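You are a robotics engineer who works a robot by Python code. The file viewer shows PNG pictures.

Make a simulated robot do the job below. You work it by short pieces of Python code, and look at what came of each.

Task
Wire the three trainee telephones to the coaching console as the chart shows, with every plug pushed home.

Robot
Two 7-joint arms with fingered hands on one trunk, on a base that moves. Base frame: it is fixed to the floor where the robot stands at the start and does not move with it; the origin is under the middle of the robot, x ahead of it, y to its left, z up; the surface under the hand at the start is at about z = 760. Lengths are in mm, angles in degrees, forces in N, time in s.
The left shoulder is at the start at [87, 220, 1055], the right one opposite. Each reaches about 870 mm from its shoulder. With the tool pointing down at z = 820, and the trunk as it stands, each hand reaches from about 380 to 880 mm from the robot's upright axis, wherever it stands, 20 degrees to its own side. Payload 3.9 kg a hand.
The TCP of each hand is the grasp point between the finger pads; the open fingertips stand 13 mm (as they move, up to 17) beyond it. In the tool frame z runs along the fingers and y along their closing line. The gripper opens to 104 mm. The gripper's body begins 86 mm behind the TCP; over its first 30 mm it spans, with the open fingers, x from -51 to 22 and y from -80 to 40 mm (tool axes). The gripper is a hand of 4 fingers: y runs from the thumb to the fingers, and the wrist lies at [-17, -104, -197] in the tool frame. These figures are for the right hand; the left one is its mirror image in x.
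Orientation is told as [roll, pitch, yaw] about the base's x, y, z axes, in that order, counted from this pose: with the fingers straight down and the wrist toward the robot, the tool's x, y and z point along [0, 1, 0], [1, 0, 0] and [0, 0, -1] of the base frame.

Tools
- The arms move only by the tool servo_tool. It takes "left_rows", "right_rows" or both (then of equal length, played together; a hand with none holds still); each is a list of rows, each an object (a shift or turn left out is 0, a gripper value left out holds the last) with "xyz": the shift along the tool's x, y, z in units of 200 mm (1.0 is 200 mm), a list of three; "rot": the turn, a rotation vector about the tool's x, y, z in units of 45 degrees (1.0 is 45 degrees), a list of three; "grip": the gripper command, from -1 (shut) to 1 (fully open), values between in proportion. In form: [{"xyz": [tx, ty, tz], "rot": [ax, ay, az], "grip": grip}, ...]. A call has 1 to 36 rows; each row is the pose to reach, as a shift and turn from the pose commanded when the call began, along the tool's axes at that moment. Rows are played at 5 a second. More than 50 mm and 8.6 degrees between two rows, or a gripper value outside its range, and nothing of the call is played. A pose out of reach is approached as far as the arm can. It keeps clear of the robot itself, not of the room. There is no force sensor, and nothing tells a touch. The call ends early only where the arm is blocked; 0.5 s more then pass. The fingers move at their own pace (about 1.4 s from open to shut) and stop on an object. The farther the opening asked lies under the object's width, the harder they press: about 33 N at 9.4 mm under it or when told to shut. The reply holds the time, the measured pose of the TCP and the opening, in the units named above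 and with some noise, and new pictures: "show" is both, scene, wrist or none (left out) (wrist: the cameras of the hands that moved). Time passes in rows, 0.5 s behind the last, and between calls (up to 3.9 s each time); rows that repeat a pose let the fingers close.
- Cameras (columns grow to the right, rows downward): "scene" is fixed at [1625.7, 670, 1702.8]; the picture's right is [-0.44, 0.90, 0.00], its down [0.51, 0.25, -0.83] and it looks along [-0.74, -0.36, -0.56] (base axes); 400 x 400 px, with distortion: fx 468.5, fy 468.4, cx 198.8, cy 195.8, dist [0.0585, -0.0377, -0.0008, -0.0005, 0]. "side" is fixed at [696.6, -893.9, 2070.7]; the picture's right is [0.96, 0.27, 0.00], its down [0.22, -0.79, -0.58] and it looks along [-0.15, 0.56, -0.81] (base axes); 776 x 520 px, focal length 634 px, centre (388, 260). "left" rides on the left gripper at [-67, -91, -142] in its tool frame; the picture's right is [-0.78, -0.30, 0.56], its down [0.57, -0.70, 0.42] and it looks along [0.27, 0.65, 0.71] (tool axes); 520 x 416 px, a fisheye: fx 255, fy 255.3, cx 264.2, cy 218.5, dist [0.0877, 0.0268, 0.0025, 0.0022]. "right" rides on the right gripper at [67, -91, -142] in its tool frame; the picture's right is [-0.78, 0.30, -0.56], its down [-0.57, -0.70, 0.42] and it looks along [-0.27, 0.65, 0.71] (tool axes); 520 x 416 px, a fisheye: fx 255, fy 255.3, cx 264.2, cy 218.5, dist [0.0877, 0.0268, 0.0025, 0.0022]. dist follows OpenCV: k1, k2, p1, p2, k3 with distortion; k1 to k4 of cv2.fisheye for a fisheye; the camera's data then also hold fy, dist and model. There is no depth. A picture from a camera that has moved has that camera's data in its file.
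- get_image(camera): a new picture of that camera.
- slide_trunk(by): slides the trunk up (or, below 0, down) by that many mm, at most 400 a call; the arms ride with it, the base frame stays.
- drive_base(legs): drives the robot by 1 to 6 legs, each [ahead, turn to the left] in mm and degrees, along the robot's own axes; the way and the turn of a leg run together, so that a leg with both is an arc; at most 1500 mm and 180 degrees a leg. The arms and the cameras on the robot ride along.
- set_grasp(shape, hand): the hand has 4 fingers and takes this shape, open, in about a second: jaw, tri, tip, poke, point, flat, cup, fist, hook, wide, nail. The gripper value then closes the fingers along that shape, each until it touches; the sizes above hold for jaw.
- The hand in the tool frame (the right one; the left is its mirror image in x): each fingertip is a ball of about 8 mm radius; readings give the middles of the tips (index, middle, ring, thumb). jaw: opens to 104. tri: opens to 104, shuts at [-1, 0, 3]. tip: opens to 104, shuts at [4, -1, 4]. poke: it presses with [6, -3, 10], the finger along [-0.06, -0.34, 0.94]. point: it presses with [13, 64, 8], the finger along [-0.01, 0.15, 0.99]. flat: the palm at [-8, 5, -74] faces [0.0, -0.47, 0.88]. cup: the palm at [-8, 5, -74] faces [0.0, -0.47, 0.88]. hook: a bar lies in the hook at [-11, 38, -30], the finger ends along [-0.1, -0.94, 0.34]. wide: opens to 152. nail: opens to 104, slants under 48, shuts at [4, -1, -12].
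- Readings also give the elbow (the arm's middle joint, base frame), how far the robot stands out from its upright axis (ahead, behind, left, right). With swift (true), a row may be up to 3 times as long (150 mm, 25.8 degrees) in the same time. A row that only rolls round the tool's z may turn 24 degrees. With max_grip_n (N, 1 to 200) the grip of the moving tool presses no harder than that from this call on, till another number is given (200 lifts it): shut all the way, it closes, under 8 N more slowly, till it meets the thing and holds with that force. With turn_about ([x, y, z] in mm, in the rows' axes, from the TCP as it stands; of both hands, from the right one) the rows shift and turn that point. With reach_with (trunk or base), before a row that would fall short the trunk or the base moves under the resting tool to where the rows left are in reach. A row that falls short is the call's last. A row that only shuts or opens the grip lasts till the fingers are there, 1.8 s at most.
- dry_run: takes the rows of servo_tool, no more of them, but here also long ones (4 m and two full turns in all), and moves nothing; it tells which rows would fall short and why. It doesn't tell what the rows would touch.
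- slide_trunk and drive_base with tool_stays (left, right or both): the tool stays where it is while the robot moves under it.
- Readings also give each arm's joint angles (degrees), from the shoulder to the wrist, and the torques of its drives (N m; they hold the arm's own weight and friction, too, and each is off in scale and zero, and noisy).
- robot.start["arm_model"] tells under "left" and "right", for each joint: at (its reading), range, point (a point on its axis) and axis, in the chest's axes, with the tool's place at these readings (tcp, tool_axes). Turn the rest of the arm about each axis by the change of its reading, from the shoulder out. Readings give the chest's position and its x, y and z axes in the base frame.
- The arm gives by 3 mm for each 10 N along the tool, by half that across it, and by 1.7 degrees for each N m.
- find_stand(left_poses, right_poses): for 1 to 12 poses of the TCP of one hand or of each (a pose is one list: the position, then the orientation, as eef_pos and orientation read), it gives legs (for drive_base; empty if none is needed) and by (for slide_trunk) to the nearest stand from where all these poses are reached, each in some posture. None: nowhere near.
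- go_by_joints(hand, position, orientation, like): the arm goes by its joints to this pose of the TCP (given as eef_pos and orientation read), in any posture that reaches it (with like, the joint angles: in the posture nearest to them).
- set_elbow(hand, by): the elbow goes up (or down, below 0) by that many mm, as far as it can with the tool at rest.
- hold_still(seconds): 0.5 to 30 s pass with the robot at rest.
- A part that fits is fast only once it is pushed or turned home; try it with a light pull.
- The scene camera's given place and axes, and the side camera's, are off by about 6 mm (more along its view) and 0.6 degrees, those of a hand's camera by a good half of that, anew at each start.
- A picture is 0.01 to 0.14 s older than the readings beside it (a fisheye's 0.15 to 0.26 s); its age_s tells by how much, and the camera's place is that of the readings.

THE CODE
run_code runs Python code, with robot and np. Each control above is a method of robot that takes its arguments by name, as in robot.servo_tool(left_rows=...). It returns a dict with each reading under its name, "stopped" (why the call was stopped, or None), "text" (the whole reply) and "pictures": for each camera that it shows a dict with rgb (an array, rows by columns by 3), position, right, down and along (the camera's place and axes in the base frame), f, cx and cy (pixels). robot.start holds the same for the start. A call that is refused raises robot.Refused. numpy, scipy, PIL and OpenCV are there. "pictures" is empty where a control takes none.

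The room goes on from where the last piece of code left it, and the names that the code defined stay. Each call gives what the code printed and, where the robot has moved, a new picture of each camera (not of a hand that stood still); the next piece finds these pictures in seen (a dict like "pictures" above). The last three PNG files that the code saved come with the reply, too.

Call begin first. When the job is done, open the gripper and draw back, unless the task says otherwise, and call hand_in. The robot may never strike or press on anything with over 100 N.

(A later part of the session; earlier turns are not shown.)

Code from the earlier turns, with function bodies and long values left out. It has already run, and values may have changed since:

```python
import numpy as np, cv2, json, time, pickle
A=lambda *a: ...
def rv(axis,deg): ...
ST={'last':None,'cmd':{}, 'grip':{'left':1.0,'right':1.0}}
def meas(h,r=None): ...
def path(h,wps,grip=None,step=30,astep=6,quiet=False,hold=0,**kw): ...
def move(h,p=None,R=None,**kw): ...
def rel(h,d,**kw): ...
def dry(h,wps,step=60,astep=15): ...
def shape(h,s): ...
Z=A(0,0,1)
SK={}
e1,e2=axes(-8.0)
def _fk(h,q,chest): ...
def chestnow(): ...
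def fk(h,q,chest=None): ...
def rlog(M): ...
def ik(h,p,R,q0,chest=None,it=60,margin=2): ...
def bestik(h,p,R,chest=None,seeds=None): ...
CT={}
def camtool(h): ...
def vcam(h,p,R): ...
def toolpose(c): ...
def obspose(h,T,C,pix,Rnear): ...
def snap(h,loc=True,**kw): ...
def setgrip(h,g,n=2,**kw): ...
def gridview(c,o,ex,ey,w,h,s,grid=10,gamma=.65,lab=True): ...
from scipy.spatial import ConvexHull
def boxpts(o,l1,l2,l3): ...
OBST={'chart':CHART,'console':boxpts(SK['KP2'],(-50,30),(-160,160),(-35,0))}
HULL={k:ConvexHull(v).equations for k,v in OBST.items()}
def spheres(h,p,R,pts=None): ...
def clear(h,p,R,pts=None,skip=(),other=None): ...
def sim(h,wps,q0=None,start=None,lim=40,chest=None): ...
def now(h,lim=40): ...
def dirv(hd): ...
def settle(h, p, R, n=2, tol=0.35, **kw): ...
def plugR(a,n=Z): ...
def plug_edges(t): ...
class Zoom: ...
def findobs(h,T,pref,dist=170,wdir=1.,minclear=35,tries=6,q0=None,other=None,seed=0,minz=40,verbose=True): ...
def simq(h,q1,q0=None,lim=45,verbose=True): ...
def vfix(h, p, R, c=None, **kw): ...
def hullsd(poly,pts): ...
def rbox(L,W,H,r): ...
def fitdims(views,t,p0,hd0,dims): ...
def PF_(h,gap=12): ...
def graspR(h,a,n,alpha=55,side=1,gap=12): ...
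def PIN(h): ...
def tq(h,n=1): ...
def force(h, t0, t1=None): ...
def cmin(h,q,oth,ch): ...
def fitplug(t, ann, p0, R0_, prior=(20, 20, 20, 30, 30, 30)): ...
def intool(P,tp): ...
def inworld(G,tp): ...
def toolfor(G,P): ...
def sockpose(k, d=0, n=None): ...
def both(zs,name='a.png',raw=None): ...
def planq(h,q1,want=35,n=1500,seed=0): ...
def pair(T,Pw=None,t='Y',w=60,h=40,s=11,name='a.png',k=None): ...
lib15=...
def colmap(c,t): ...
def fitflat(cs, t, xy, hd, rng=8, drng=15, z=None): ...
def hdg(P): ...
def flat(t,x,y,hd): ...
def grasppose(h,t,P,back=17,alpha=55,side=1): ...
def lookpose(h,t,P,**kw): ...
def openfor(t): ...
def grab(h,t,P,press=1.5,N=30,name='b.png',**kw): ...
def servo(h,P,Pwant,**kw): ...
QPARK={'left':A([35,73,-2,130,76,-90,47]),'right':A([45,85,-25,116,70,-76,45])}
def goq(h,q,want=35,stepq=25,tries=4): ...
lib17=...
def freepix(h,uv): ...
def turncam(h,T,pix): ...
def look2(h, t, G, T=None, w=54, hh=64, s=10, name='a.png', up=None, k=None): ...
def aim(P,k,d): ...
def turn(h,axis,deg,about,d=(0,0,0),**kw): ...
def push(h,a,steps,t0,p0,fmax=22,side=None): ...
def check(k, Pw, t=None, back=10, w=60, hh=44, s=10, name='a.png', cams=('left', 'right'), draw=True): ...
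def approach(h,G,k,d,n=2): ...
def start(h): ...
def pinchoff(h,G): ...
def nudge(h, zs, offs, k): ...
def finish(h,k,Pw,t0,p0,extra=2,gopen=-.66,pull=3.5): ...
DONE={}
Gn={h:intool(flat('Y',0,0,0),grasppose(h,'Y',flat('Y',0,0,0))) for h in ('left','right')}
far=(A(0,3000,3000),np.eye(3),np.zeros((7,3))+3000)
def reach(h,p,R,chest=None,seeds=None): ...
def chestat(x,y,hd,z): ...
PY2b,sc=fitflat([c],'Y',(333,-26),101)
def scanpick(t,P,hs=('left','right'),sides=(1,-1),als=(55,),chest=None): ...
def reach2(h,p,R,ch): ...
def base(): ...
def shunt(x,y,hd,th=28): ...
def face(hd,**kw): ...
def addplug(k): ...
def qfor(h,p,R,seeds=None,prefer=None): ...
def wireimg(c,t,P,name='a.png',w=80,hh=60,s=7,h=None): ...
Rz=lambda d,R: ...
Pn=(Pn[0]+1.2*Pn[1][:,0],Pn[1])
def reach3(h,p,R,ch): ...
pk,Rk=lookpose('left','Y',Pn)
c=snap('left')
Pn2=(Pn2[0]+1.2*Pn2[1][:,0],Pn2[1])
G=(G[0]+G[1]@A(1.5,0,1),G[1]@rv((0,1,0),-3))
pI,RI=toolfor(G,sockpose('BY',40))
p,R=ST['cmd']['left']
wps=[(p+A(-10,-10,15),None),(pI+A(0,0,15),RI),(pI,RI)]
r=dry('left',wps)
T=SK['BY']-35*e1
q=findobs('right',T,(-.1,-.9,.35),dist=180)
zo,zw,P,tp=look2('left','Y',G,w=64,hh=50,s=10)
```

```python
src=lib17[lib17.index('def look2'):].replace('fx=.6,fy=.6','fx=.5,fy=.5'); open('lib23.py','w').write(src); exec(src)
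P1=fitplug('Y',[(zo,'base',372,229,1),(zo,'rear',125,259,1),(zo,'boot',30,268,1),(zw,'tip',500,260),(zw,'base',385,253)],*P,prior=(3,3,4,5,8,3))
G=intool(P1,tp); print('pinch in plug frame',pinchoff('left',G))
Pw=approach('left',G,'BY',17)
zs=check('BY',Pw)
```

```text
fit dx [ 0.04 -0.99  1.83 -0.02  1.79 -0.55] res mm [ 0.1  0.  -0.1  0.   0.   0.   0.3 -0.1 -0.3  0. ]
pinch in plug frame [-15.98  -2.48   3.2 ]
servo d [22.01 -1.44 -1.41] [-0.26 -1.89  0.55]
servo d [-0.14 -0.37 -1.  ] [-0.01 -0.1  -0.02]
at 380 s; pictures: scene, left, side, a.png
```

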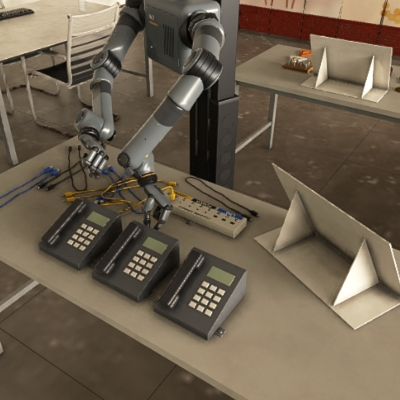

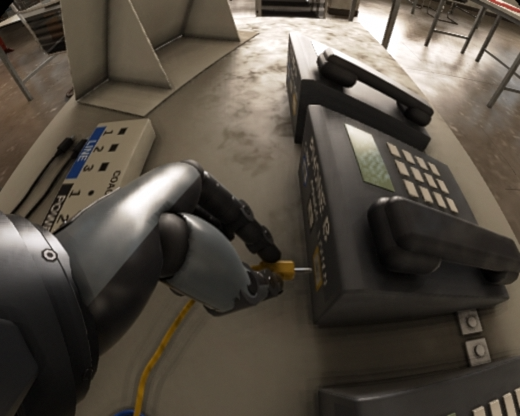

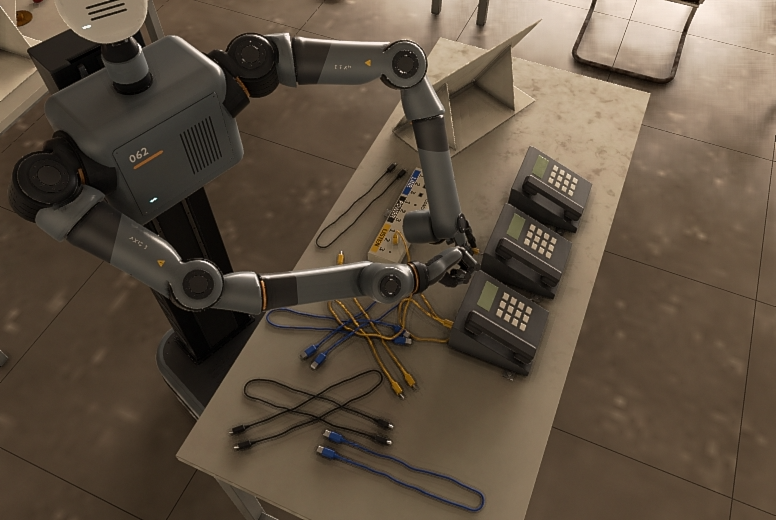

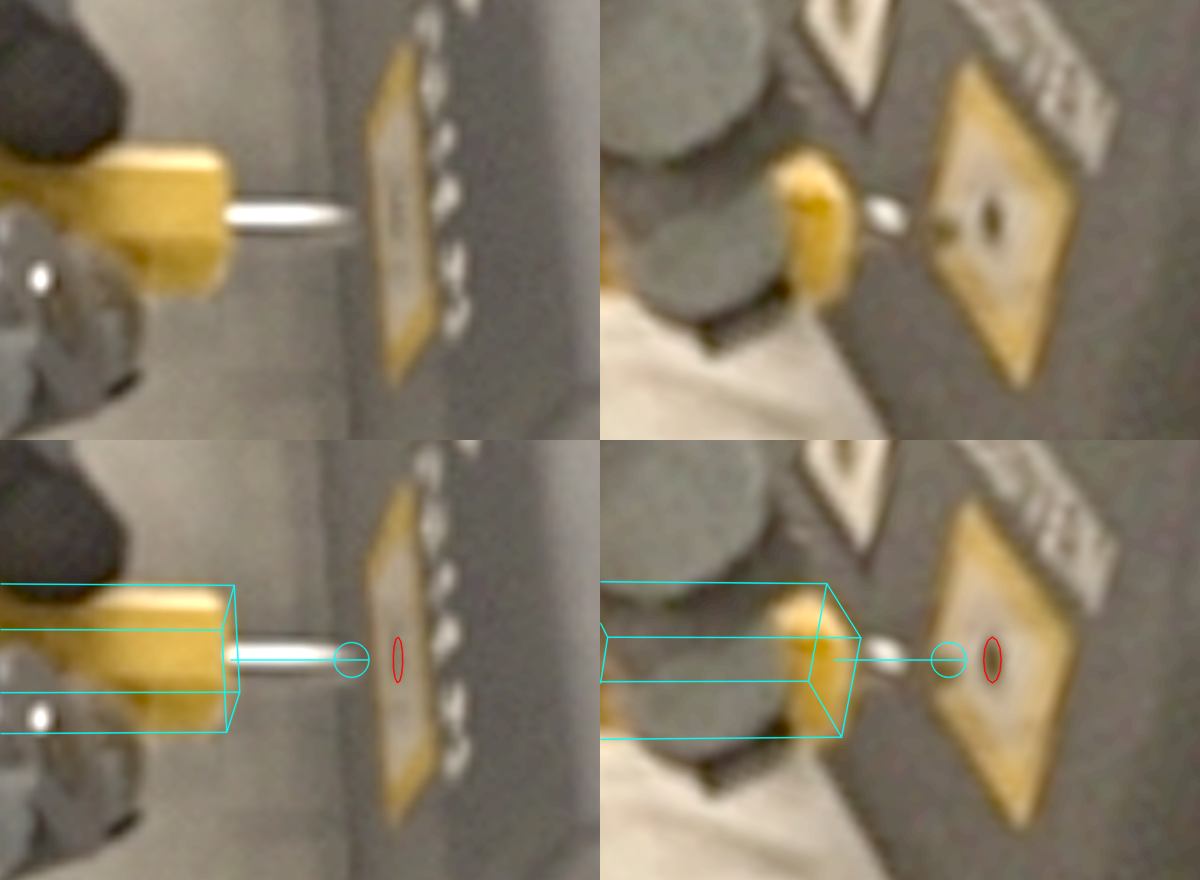

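```python
nudge('left',zs,[1,5],'BY')
t0,p0=start('left'); a=e1
push('left',a,[3,3],t0,p0)
push('left',a,[3,3,3,3],t0,p0,side=-Z*.15,fmax=15)
zs=check('BY',aim(Pw,'BY',3),back=14)
```

```text
nudge [-0.02 -0.16  0.66]
cmd 3.0 meas 3.1 side [-0.2 -1.3 -1.5] F [-0. -0. -0.] gap 3.4
cmd 6.0 meas 5.8 side [-0.2 -1.5 -1.3] F [-2.  1.  1.] gap 3.4
cmd 9.0 meas 6.8 side [ 0.1  1.  -0.5] F [-3.  4.  2.] gap 2.2
cmd 12.0 meas 11.4 side [-0.1 -0.4 -0.7] F [-4.  5.  2.] gap 2.2
cmd 15.0 meas 12.6 side [ 0.   0.3 -1.2] F [-7.  4.  2.] gap 2.4
cmd 18.0 meas 14.1 side [ 0.1  0.5 -2.9] F [-10.   4.   3.] gap 2.3
at 388 s; pictures: scene, left, side, a.png
```

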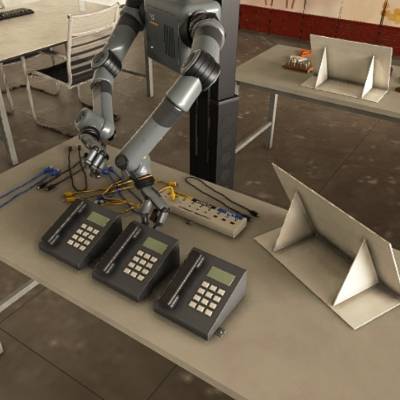

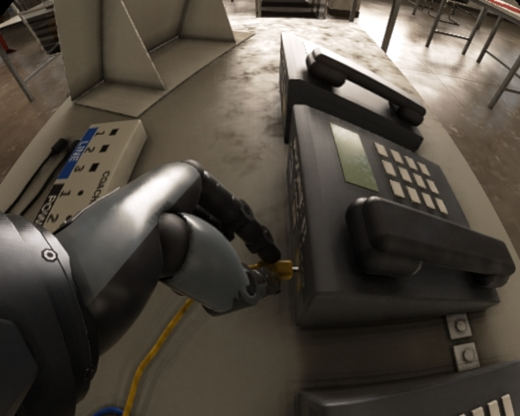

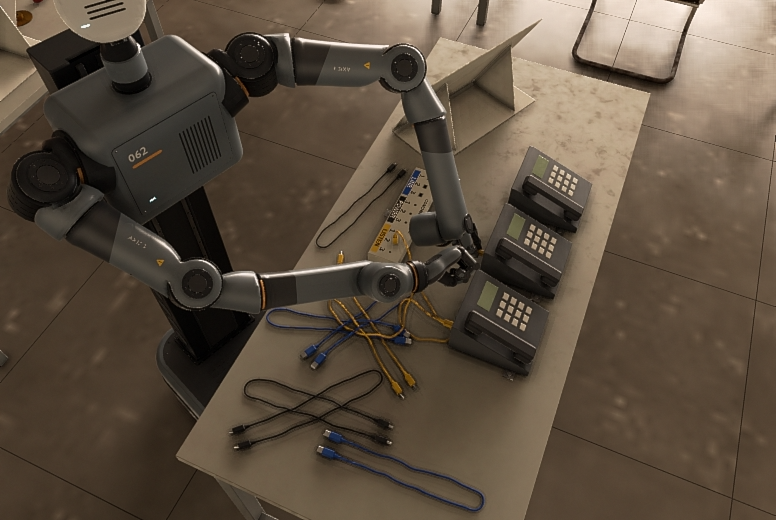

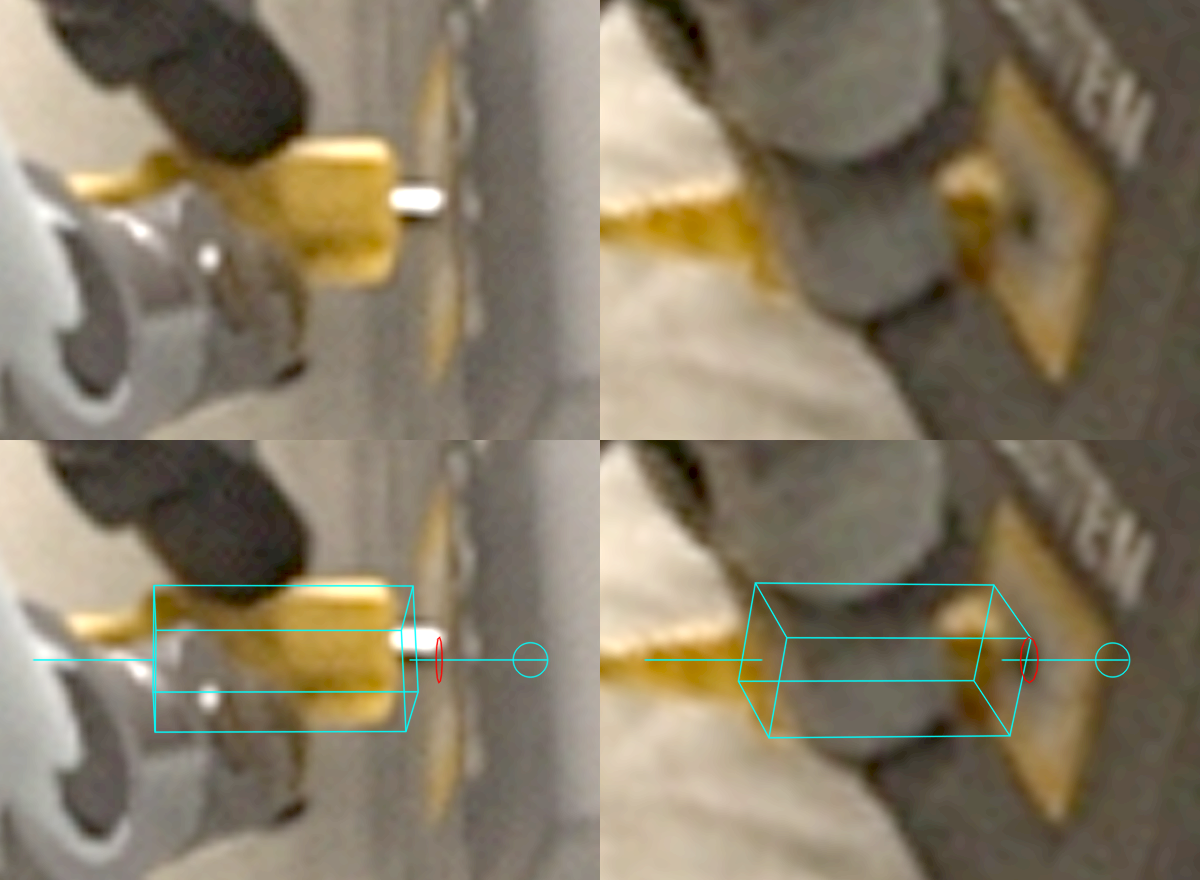

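```python
nudge('left',zs,[6,2],'BY')
push('left',a,[2.5,2.5,2],t0,p0,side=-Z*.05,fmax=18)
zs=check('BY',aim(Pw,'BY',0),back=14,draw=False)
```

```text
nudge [ 0.1   0.71 -0.17]
cmd 20.5 meas 13.7 side [ 0.2  1.1 -2.4] F [-13.   3.   4.] gap 2.5
cmd 23.0 meas 18.3 side [ 0.1  0.7 -1.7] F [-12.   3.   4.] gap 2.5
cmd 25.0 meas 18.4 side [ 0.1  0.6 -1.6] F [-13.   3.   4.] gap 2.5
at 392 s; pictures: scene, left, side, a.png
```

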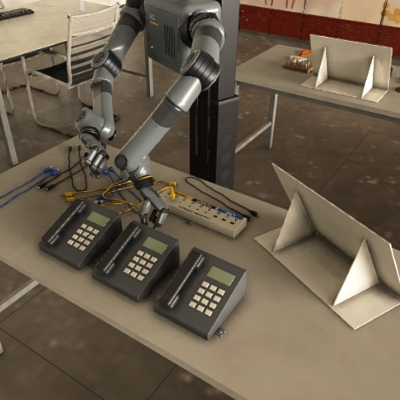

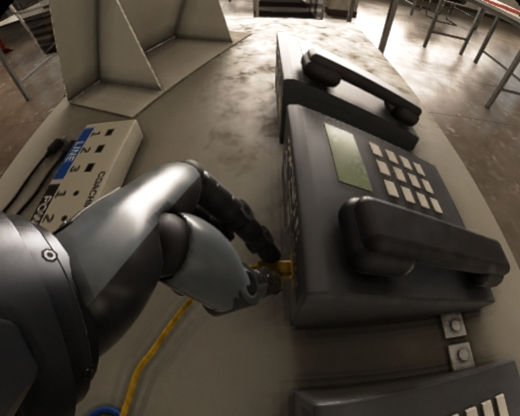

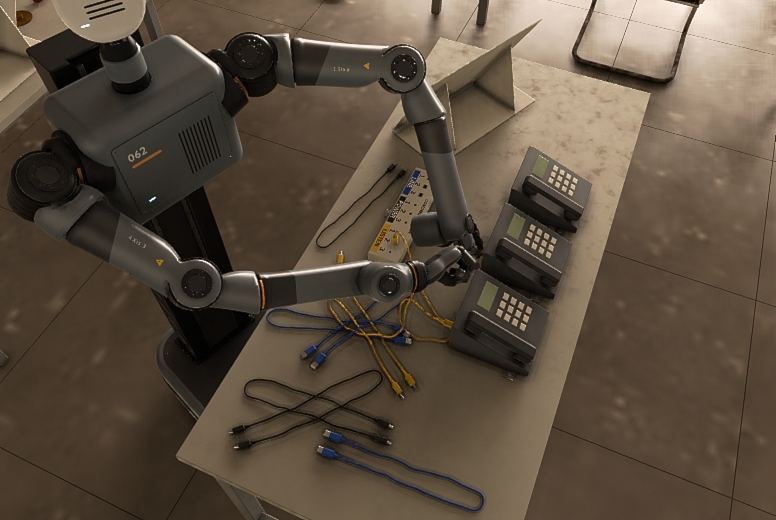

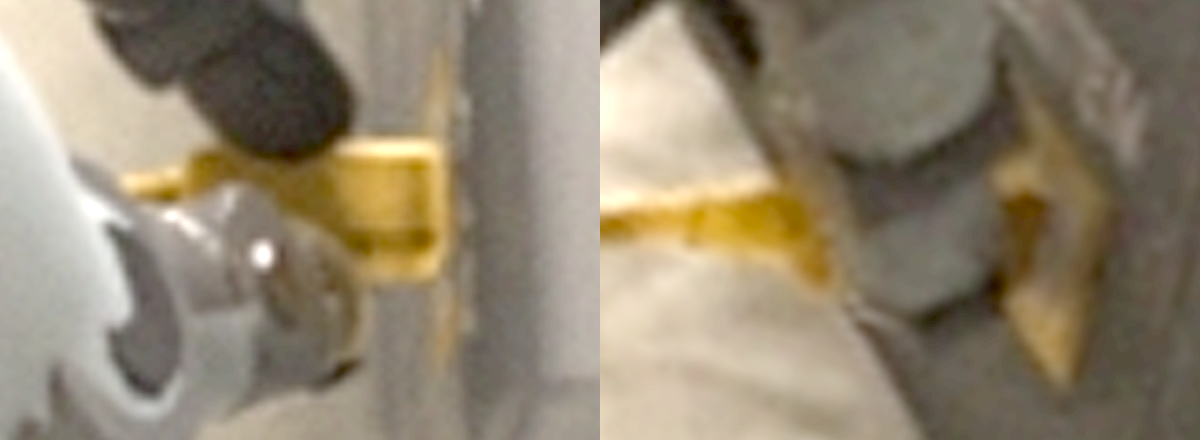

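```python
finish('left','BY',Pw,t0,p0,extra=1.5,pull=2)
zs=check('BY',aim(Pw,'BY',0),back=14,hh=36,s=8); DONE['BY']='Y2'; addplug('BY')
rel('left',(0,0,80),quiet=True)
cR=snap('right'); 
def scan(h,t,P,stands,czs=(1150,1280),**kw):
    p,R=grasppose(h,t,P,**kw); print(h,{k:v for k,v in clear(h,p,R,other=far).items() if v[0]<25})
    for st in stands:
        for cz in czs: print(' ',st,cz,reach3(h,p,R,chestat(*st,cz)))
bx,by,_=base()
scan('right','Y',PY2b,[(bx,by,hd) for hd in (-10,10,25)])
pI,RI=toolfor(Gn['right'],sockpose('KY1',0,n=dirv(190-8)))
for hd in (-10,10,25): print(hd,reach3('right',pI,RI,chestat(bx,by,hd,1250)))
```

```text
cmd 26.5 meas 18.7 side [ 0.1  0.5 -1.5] F [-16.   4.   4.] gap 2.5
pull 3.0 N, hand back 1.6
open 21.1
loc right ['BL', 'BP', 'CL', 'CP'] shift [0.98 0.06 0.09] [-0.03  0.02 -0.04] rms 0.04
right {'console': (22, 'hand1'), 'table': (13, 'hand11')}
  (np.float64(-9.5), np.float64(-137.7), -10) 1150 [(22, [24, 29, -81, 121, -4, -64, 105]), (7, [93, 21, -109, 117, -157, 52, -23])]
  (np.float64(-9.5), np.float64(-137.7), -10) 1280 [(46, [18, 24, -84, 98, -15, -44, 111]), (38, [-1, 16, -68, 97, -14, -43, 85])]
  (np.float64(-9.5), np.float64(-137.7), 10) 1150 [(14, [-15, 24, -55, 129, -18, -63, 86]), (14, [-15, 24, -55, 129, -18, -63, 86])]
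  (np.float64(-9.5), np.float64(-137.7), 10) 1280 [(38, [-21, 16, -50, 106, -24, -40, 84]), (38, [-21, 17, -50, 106, -24, -40, 85])]
  (np.float64(-9.5), np.float64(-137.7), 25) 1150 [(8, [-30, 28, -46, 136, -25, -59, 92]), (8, [-32, 25, -45, 135, -25, -58, 88])]
  (np.float64(-9.5), np.float64(-137.7), 25) 1280 [(33, [-18, 37, -55, 111, -35, -44, 122]), (31, [-35, 14, -38, 111, -30, -36, 88])]
-10 [(27, [49, 4, -102, 69, -50, -39, 65]), (18, [10, -5, -63, 67, -73, -13, 30])]
10 [(47, [37, 24, -91, 85, -51, -48, 58]), (28, [-1, 6, -51, 82, -72, -18, 27])]
25 [(49, [29, 38, -86, 95, -53, -56, 60]), (27, [-15, 4, -35, 91, -80, -15, 26])]
at 404 s; pictures: scene, left, side, a.png
```

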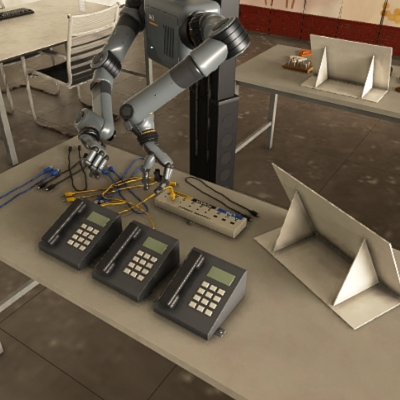

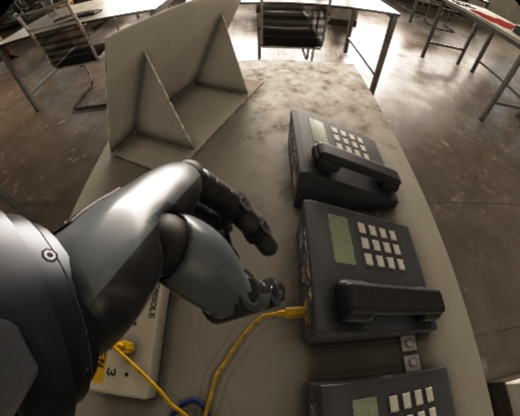

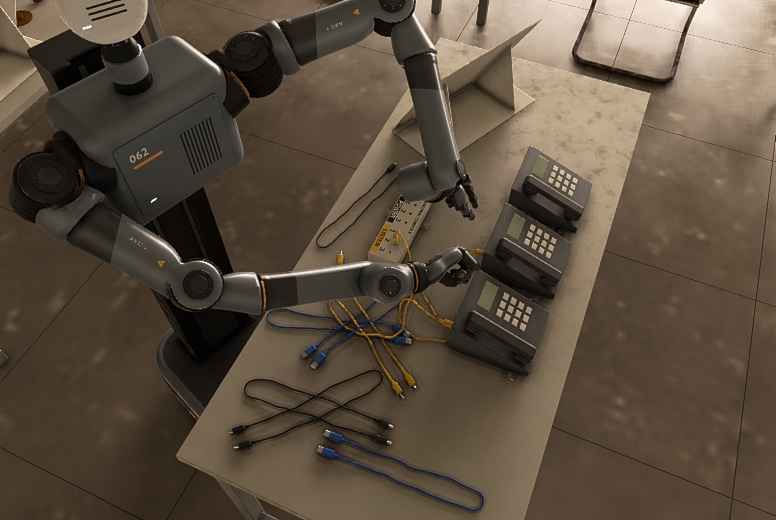

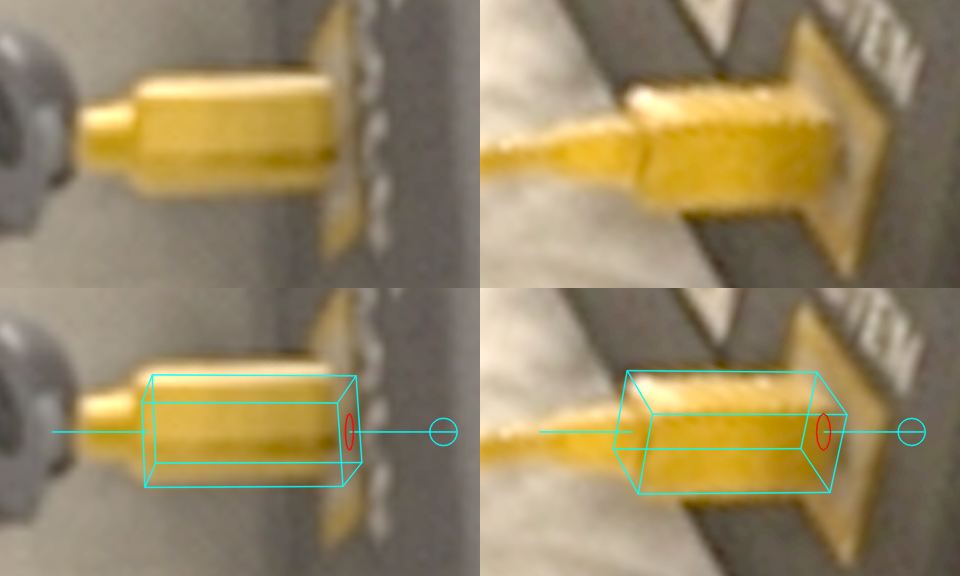

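```python
goq('right',QPARK['right'],want=60); shape('right','tip'); setgrip('right',-.6,n=3)
goq('left',QPARK['left'],want=60,stepq=40)
face(0)
pk,Rk=lookpose('right','Y',PY2b)
q=qfor('right',pk+A(0,0,90),Rk); goq('right',q)
move('right',pk+A(0,0,15),Rk,step=20); now('right')
c=snap('right'); P2,sc=fitflat([c],'Y',PY2b[0],hdg(PY2b)); P2=(P2[0]+1.2*P2[1][:,0],P2[1]); wireimg(c,'Y',P2,h='right')
```

```text
goq vias 1 clear 39
right t 410.6 pos [ 356.2 -712.2 1222.5] rpy [ -0.4  -3.9 -31.4] gap 0.0 err [ 1.61 -0.79  0.73] [-0.13 -0.04  0.1 ] 
   q [ 44.4  83.9 -23.4 115.7  69.6 -77.3  44.3] elbow [ -81.9 -660.3 1281.6] stopped None
right clear {}
[[12.3, 53.9, 5.2], [-11.1, -3.5, -46.5], [-29.6, -7.1, -54.1], [1.2, -58.2, 2.3]] 95.7
off plan [ 45.  76. -24. 125.  36. -56.  39.] [55.0, 88.8, -39.6, 126.3, 36.4, -47.3, 50.2]
off plan [ 45.  81. -21. 128.  56. -69.  49.] [57.2, 92.5, -37.0, 129.3, 60.2, -58.7, 54.6]
goq vias 0 clear 60
left t 423.2 pos [ 557.1 -181.7 1249. ] rpy [ -7.1  -2.8 -36. ] gap 20.7 err [ 0.35 -0.36 -0.59] [-0.02 -0.05  0.06] 
   q [ 37.5  83.7  -6.4 129.7  82.7 -81.6  48.7] elbow [ 382.7  213.1 1270.5] stopped None
left clear {}
base [-9.1, -135.1, -0.2] None
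qfor [ -6.  28. -57. 131.  -8. -65.  81.] margin 13
goq vias 0 clear 1
right t 430.3 pos [347.  -90.7 899.2] rpy [34.   8.1 -3.8] gap 17.4 err [-0.79 -0.88  0.88] [-0.24 -0.03  0.12] 
   q [ -4.5  28.7 -58.1 131.1  -7.1 -65.7  82.7] elbow [  51.7 -479.6  992.9] stopped None
right clear {}
right t 431.5 pos [346.3 -90.8 821.3] rpy [34.   8.1 -3.8] gap 17.4 err [-0.91 -0.75 -0.84] [-0.25 -0.01  0.12] 
   q [ -7.7  27.9 -58.3 118.9 -10.6 -52.4  83.7] elbow [  32.  -470.1  995.5] stopped None
right clear {}
loc right ['KL1', 'KL2', 'KL3', 'KP1', 'KP2', 'KP3', 'KY1', 'KY3', 'AL', 'AP', 'AY', 'BL', 'BP', 'CL', 'CP'] shift [ 0.3  -0.09  1.74] [-0.09 -0.03  0.09] rms 0.05
flat fit [334.4  -31.72 100.14] score 0.67
at 432 s; pictures: scene, right, left, side, a.png
```

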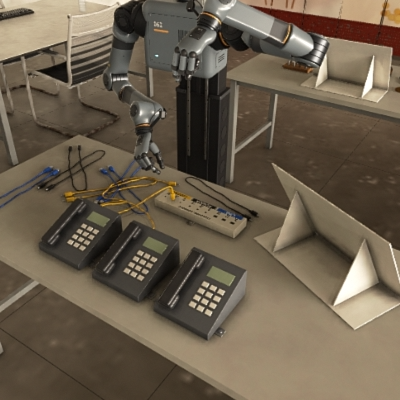

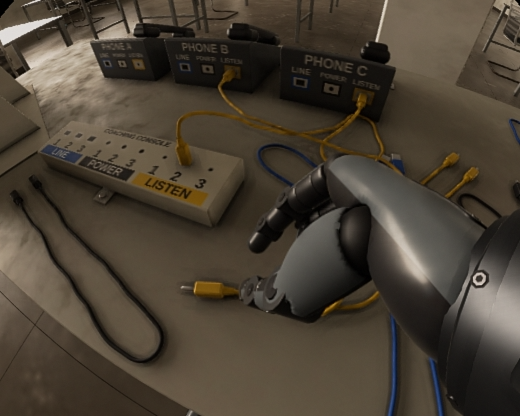

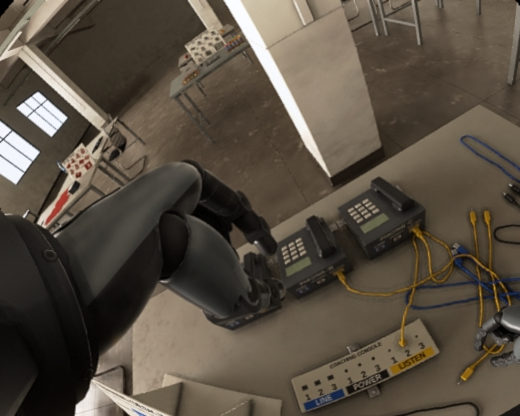

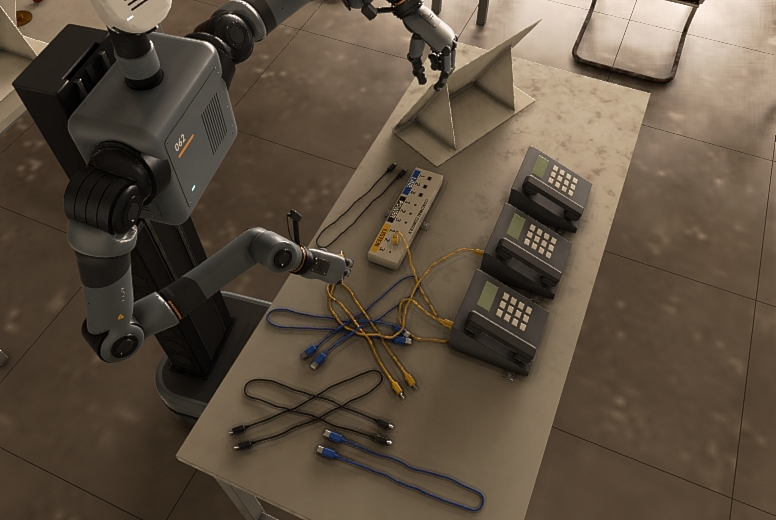

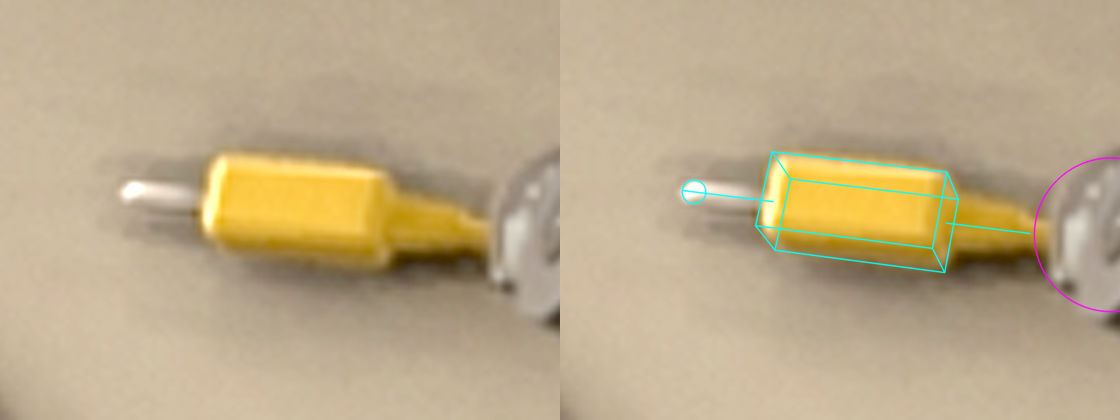

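```python
src=lib15[lib15.index('def grab'):lib15.index('def servo')]
src=src.replace("    r=setgrip(h,-1,n=3,max_grip_n=N); g2=r[h+'_finger_gap']\n","").replace("rel(h,(0,0,14),step=4,quiet=True); rel(h,(0,0,30),step=10,quiet=True)","rel(h,(0,0,7),step=3,quiet=True); r=setgrip(h,-1,n=3,max_grip_n=N); g2=r[h+'_finger_gap']; rel(h,(0,0,lift),step=8,quiet=True)").replace("name='b.png',","name='b.png',lift=35,")
open('lib24.py','w').write(src); exec(src)
G=grab('right','Y',P2,back=17)
pI,RI=toolfor(G,sockpose('KY1',36,n=dirv(185-8)))
p,R=ST['cmd']['right']
wps=[(p+A(10,20,70),None),(pI+A(-45,0,40),RI),(pI+A(-45,0,0),RI),(pI,RI)]
sim('right',wps); r=dry('right',wps)
```

```text
vfix d [ -9.38  38.06 -29.1 ] [ 0.14 -0.12 -2.48]
vfix d [  0.12  -0.05 -17.96] [-0.03  0.13 -0.02]
vfix d [-0.35  0.57 -6.68] [-0.    0.12 -0.02]
F [ 0.48 -0.6   3.31]
tool off [-0.85  1.78  0.9 ]
gaps 4.1 5.9 5.6
sim right maxerr 0 minmargin 24 q [ 37.  13. -89.  81. -48. -47.  49.] {'plugKY2': (-4, 'hand5')}
12 every row is in reach
right fingertips at the last pose, as now bent (base frame): [[460.0, 68.0, 845.0], [417.0, 50.0, 892.0], [422.0, 43.0, 910.0], [460.0, 46.0, 846.0]]
at 444 s; pictures: scene, right, side, b.png
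```

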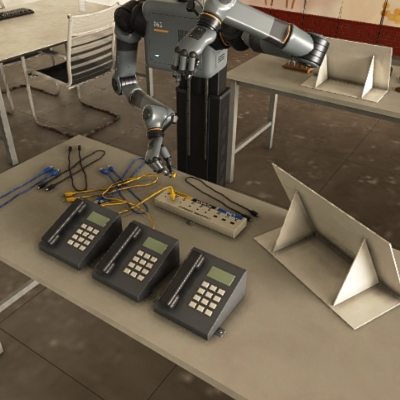

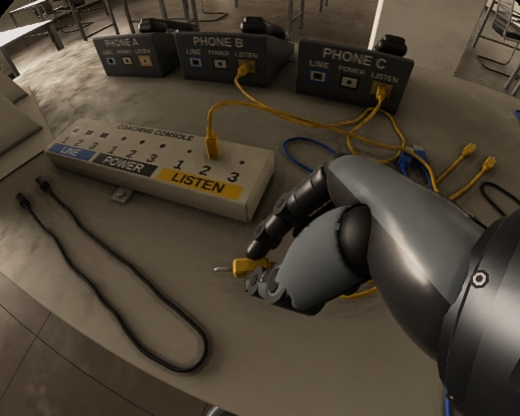

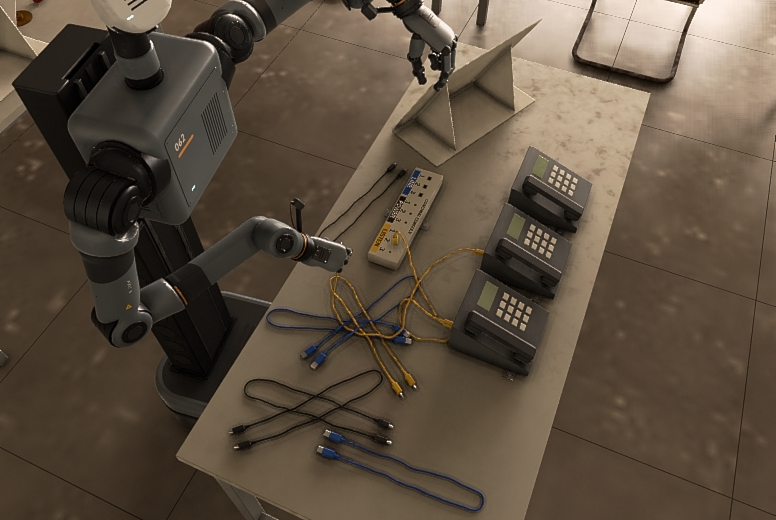

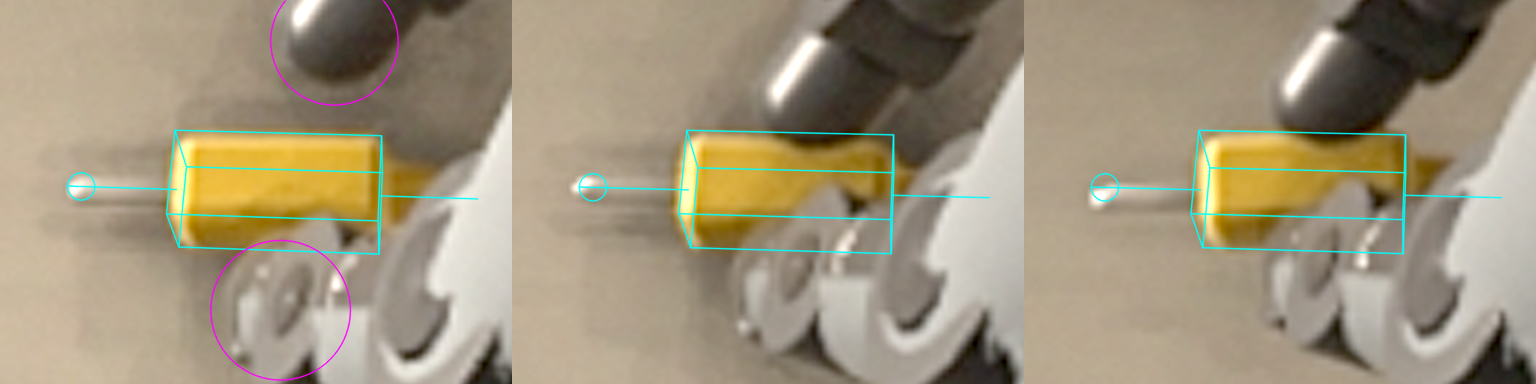

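```python
path('right',wps,step=15,astep=5); print(ST['last']['right_finger_gap'])
T=SK['KY1']+25*Z
q=findobs('left',T,(0.3,.85,.4),dist=160,minclear=35); goq('left',q)
zo,zw,P,tp=look2('right','Y',G)
```

```text
right t 451.2 pos [459.7  56.4 848.4] rpy [-53.3 -16.1  78.7] gap 3.7 err [ 0.23 -0.57 -2.25] [-0.09 -0.2   0.1 ] 
   q [ 38.1  13.3 -90.2  81.3 -46.6 -47.5  49.6] elbow [ 248.9 -377.4 1035.8] stopped None
3.7
obs left cost 1.0 q [ 36.  63. -70.  79.  -5.  45.  -5.] cam [487. 193. 899.] d 159 dir [0.14 0.85 0.5 ] pix [384.  75.] {'plugKY2': (45, 'hand2'), 'other': (45, 'hand14/hand11')}
goq vias 0 clear 35
left t 458.5 pos [583.9  33.3 900.5] rpy [  58.9   -9.9 -118. ] gap 20.7 err [-0.58 -0.13  0.49] [-0.21  0.04  0.36] 
   q [ 35.9  63.3 -71.1  79.7  -3.7  44.4  -6.3] elbow [ 208.7  315.8 1153.1] stopped None
left clear {}
loc right ['KY1', 'KY3', 'AL', 'AP', 'AY', 'BP'] shift [1.7  0.2  0.86] [-0.07  0.09 -0.08] rms 0.03
loc left ['KP3', 'KY1', 'BP', 'CL', 'CP'] shift [1.72 0.9  1.38] [ 0.03 -0.06  0.06] rms 0.05
pred left {'tip': [269.0, 476.0], 'base': [269.0, 373.0], 'rear': [270.0, 133.0], 'boot': [270.0, 28.0]}
pred right {'tip': [270.0, 499.0], 'base': [270.0, 379.0], 'rear': [269.0, 123.0], 'boot': [269.0, 21.0]}
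at 460 s; pictures: scene, right, left, side, a.png
```

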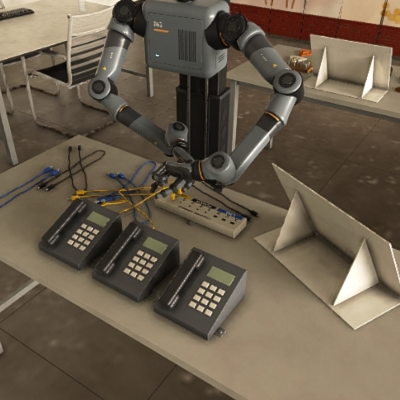

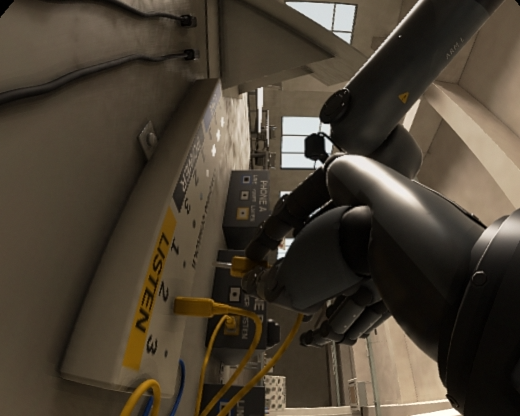

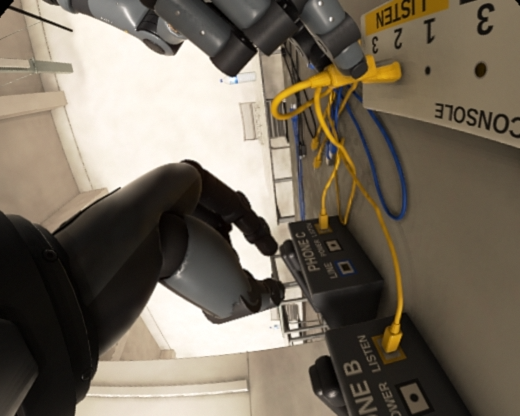

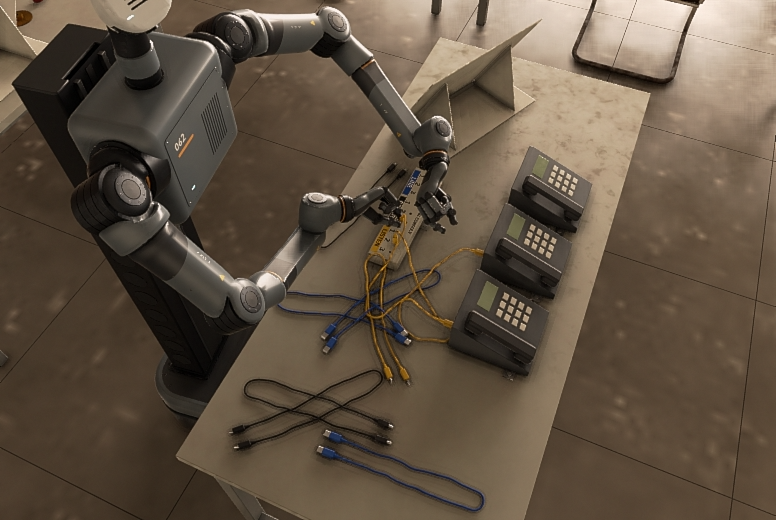

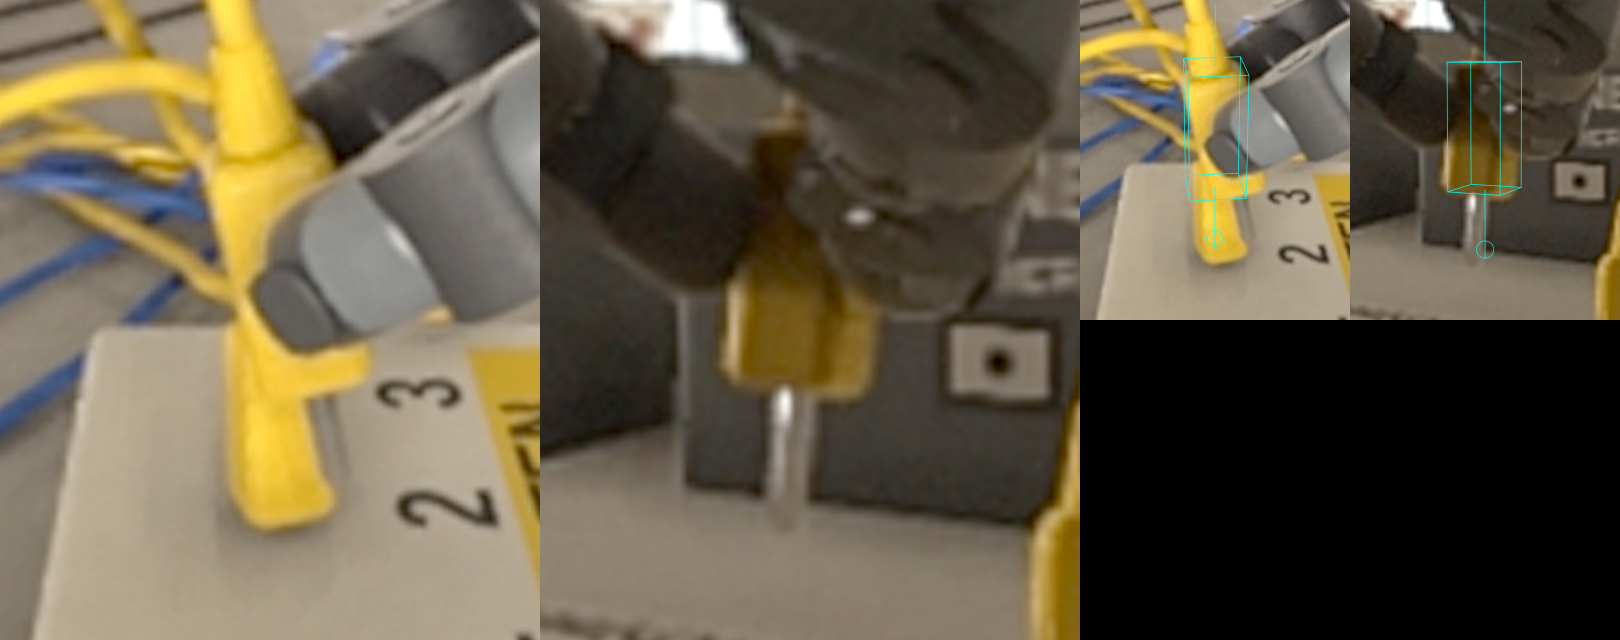

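```python
P1=fitplug('Y',[(zo,'tip',329,468,1),(zo,'base',311,372,1),(zo,'rear',263,148),(zo,'boot',238,45,1),(zw,'tip',248,511),(zw,'base',252,386)],*P,prior=(3,3,4,5,15,3))
G=intool(P1,tp); print('pinch in plug frame',pinchoff('right',G))
pI,RI=toolfor(G,aim(P1,'KY1',0)); print({k:v for k,v in clear('right',pI,RI).items() if v[0]<30})
Pw=approach('right',G,'KY1',18)
zs=check('KY1',Pw,back=16)
```

```text
fit dx [  0.21  -0.16   4.13  -0.88 -11.64   3.24] res mm [-0.1  0.   0.1  0.  -0.2 -0.1 -0.1  0.  -0.   0.1 -0.1  0.1]
pinch in plug frame [-14.14   3.38   3.67]
{'console': (3, 'hand5'), 'plugKY2': (-5, 'hand5'), 'table': (-4, 'hand18')}
servo d [  2.57   0.35 -18.17] [  2.7  -11.69  -0.32]
servo d [ 0.57  0.24 -0.43] [-0.04  0.08 -0.  ]
at 463 s; pictures: scene, right, side, a.png
```

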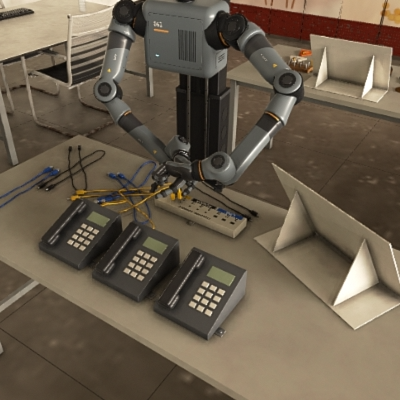

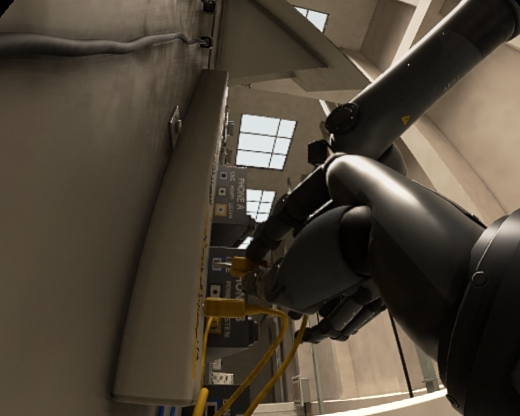

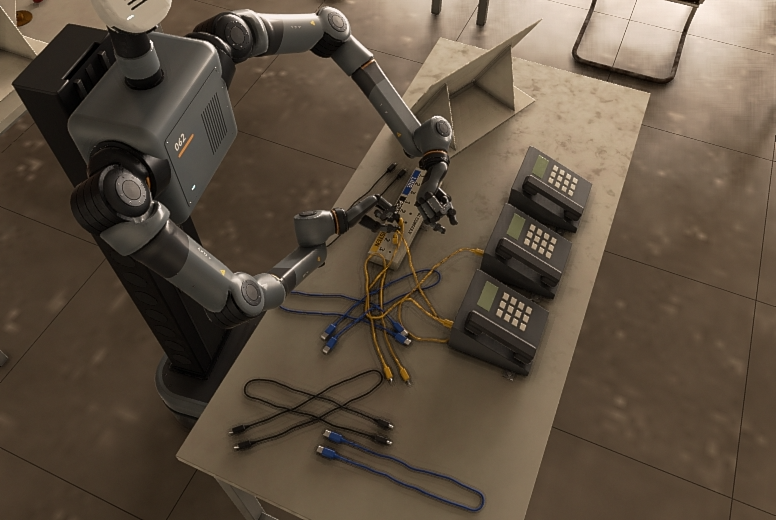

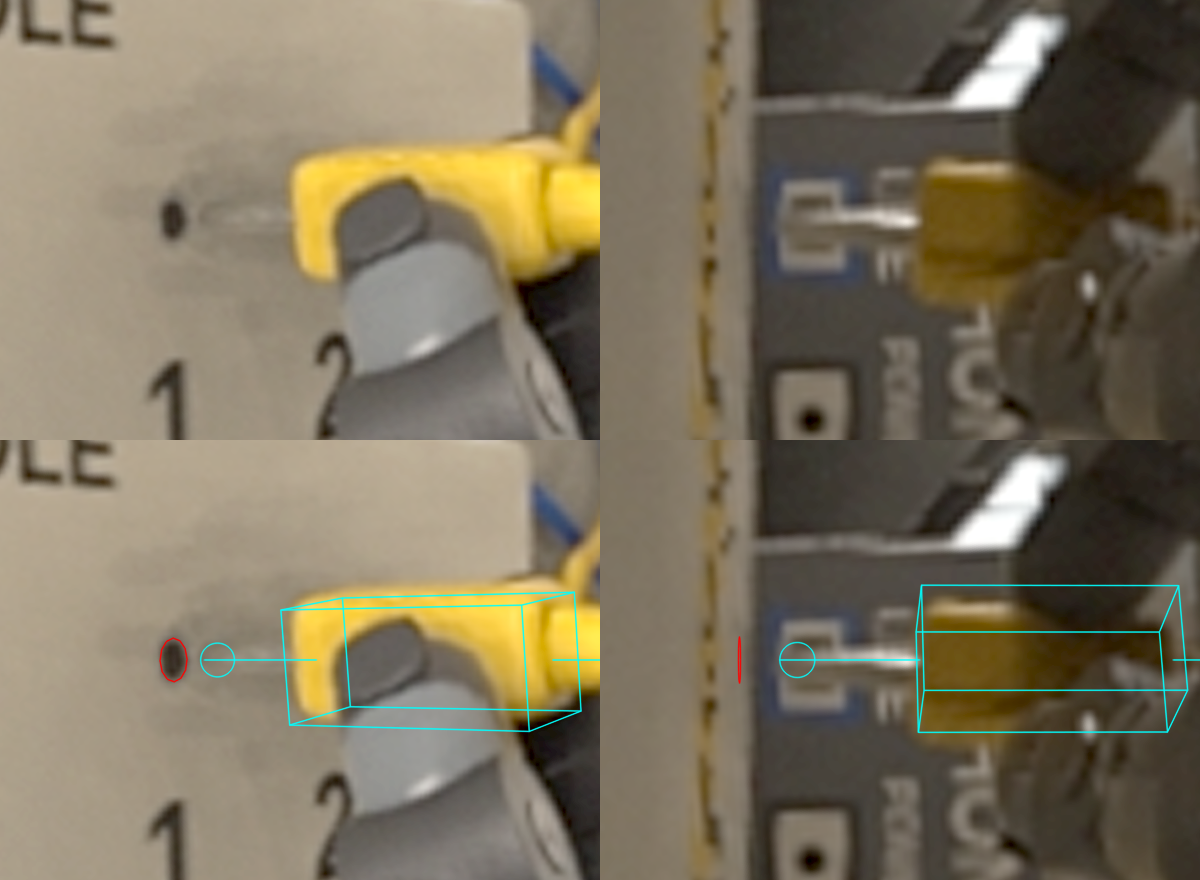

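```python
nudge('right',zs,[-4,5],'KY1')
t0,p0=start('right'); a=-Z; nn=Pw[1][:,2]
push('right',a,[3,3,3],t0,p0)
def pinchpt(h): pc,Rc=ST['cmd'][h]; return pc+Rc@PIN(h)
turn('right',np.cross(nn,Z),11,pinchpt('right'),astep=2)
p,R=meas('right'); print('cam z',(p+R@CT['right'][0])[2],force('right',t0))
zs=check('KY1',aim(Pw,'KY1',10),back=20)
```

```text
nudge [-0.33  0.41  0.  ]
cmd 3.0 meas 2.2 side [0.6 0.3 0. ] F [1. 0. 0.] gap 3.7
cmd 6.0 meas 3.2 side [ 0.1 -0.4  0. ] F [0. 0. 1.] gap 3.6
cmd 9.0 meas 8.2 side [ 0.1 -0.3  0. ] F [-1. -0.  3.] gap 4.2
cam z 825.3740806645338 [ 0.52 -1.37  3.02]
at 469 s; pictures: scene, right, side, a.png
```

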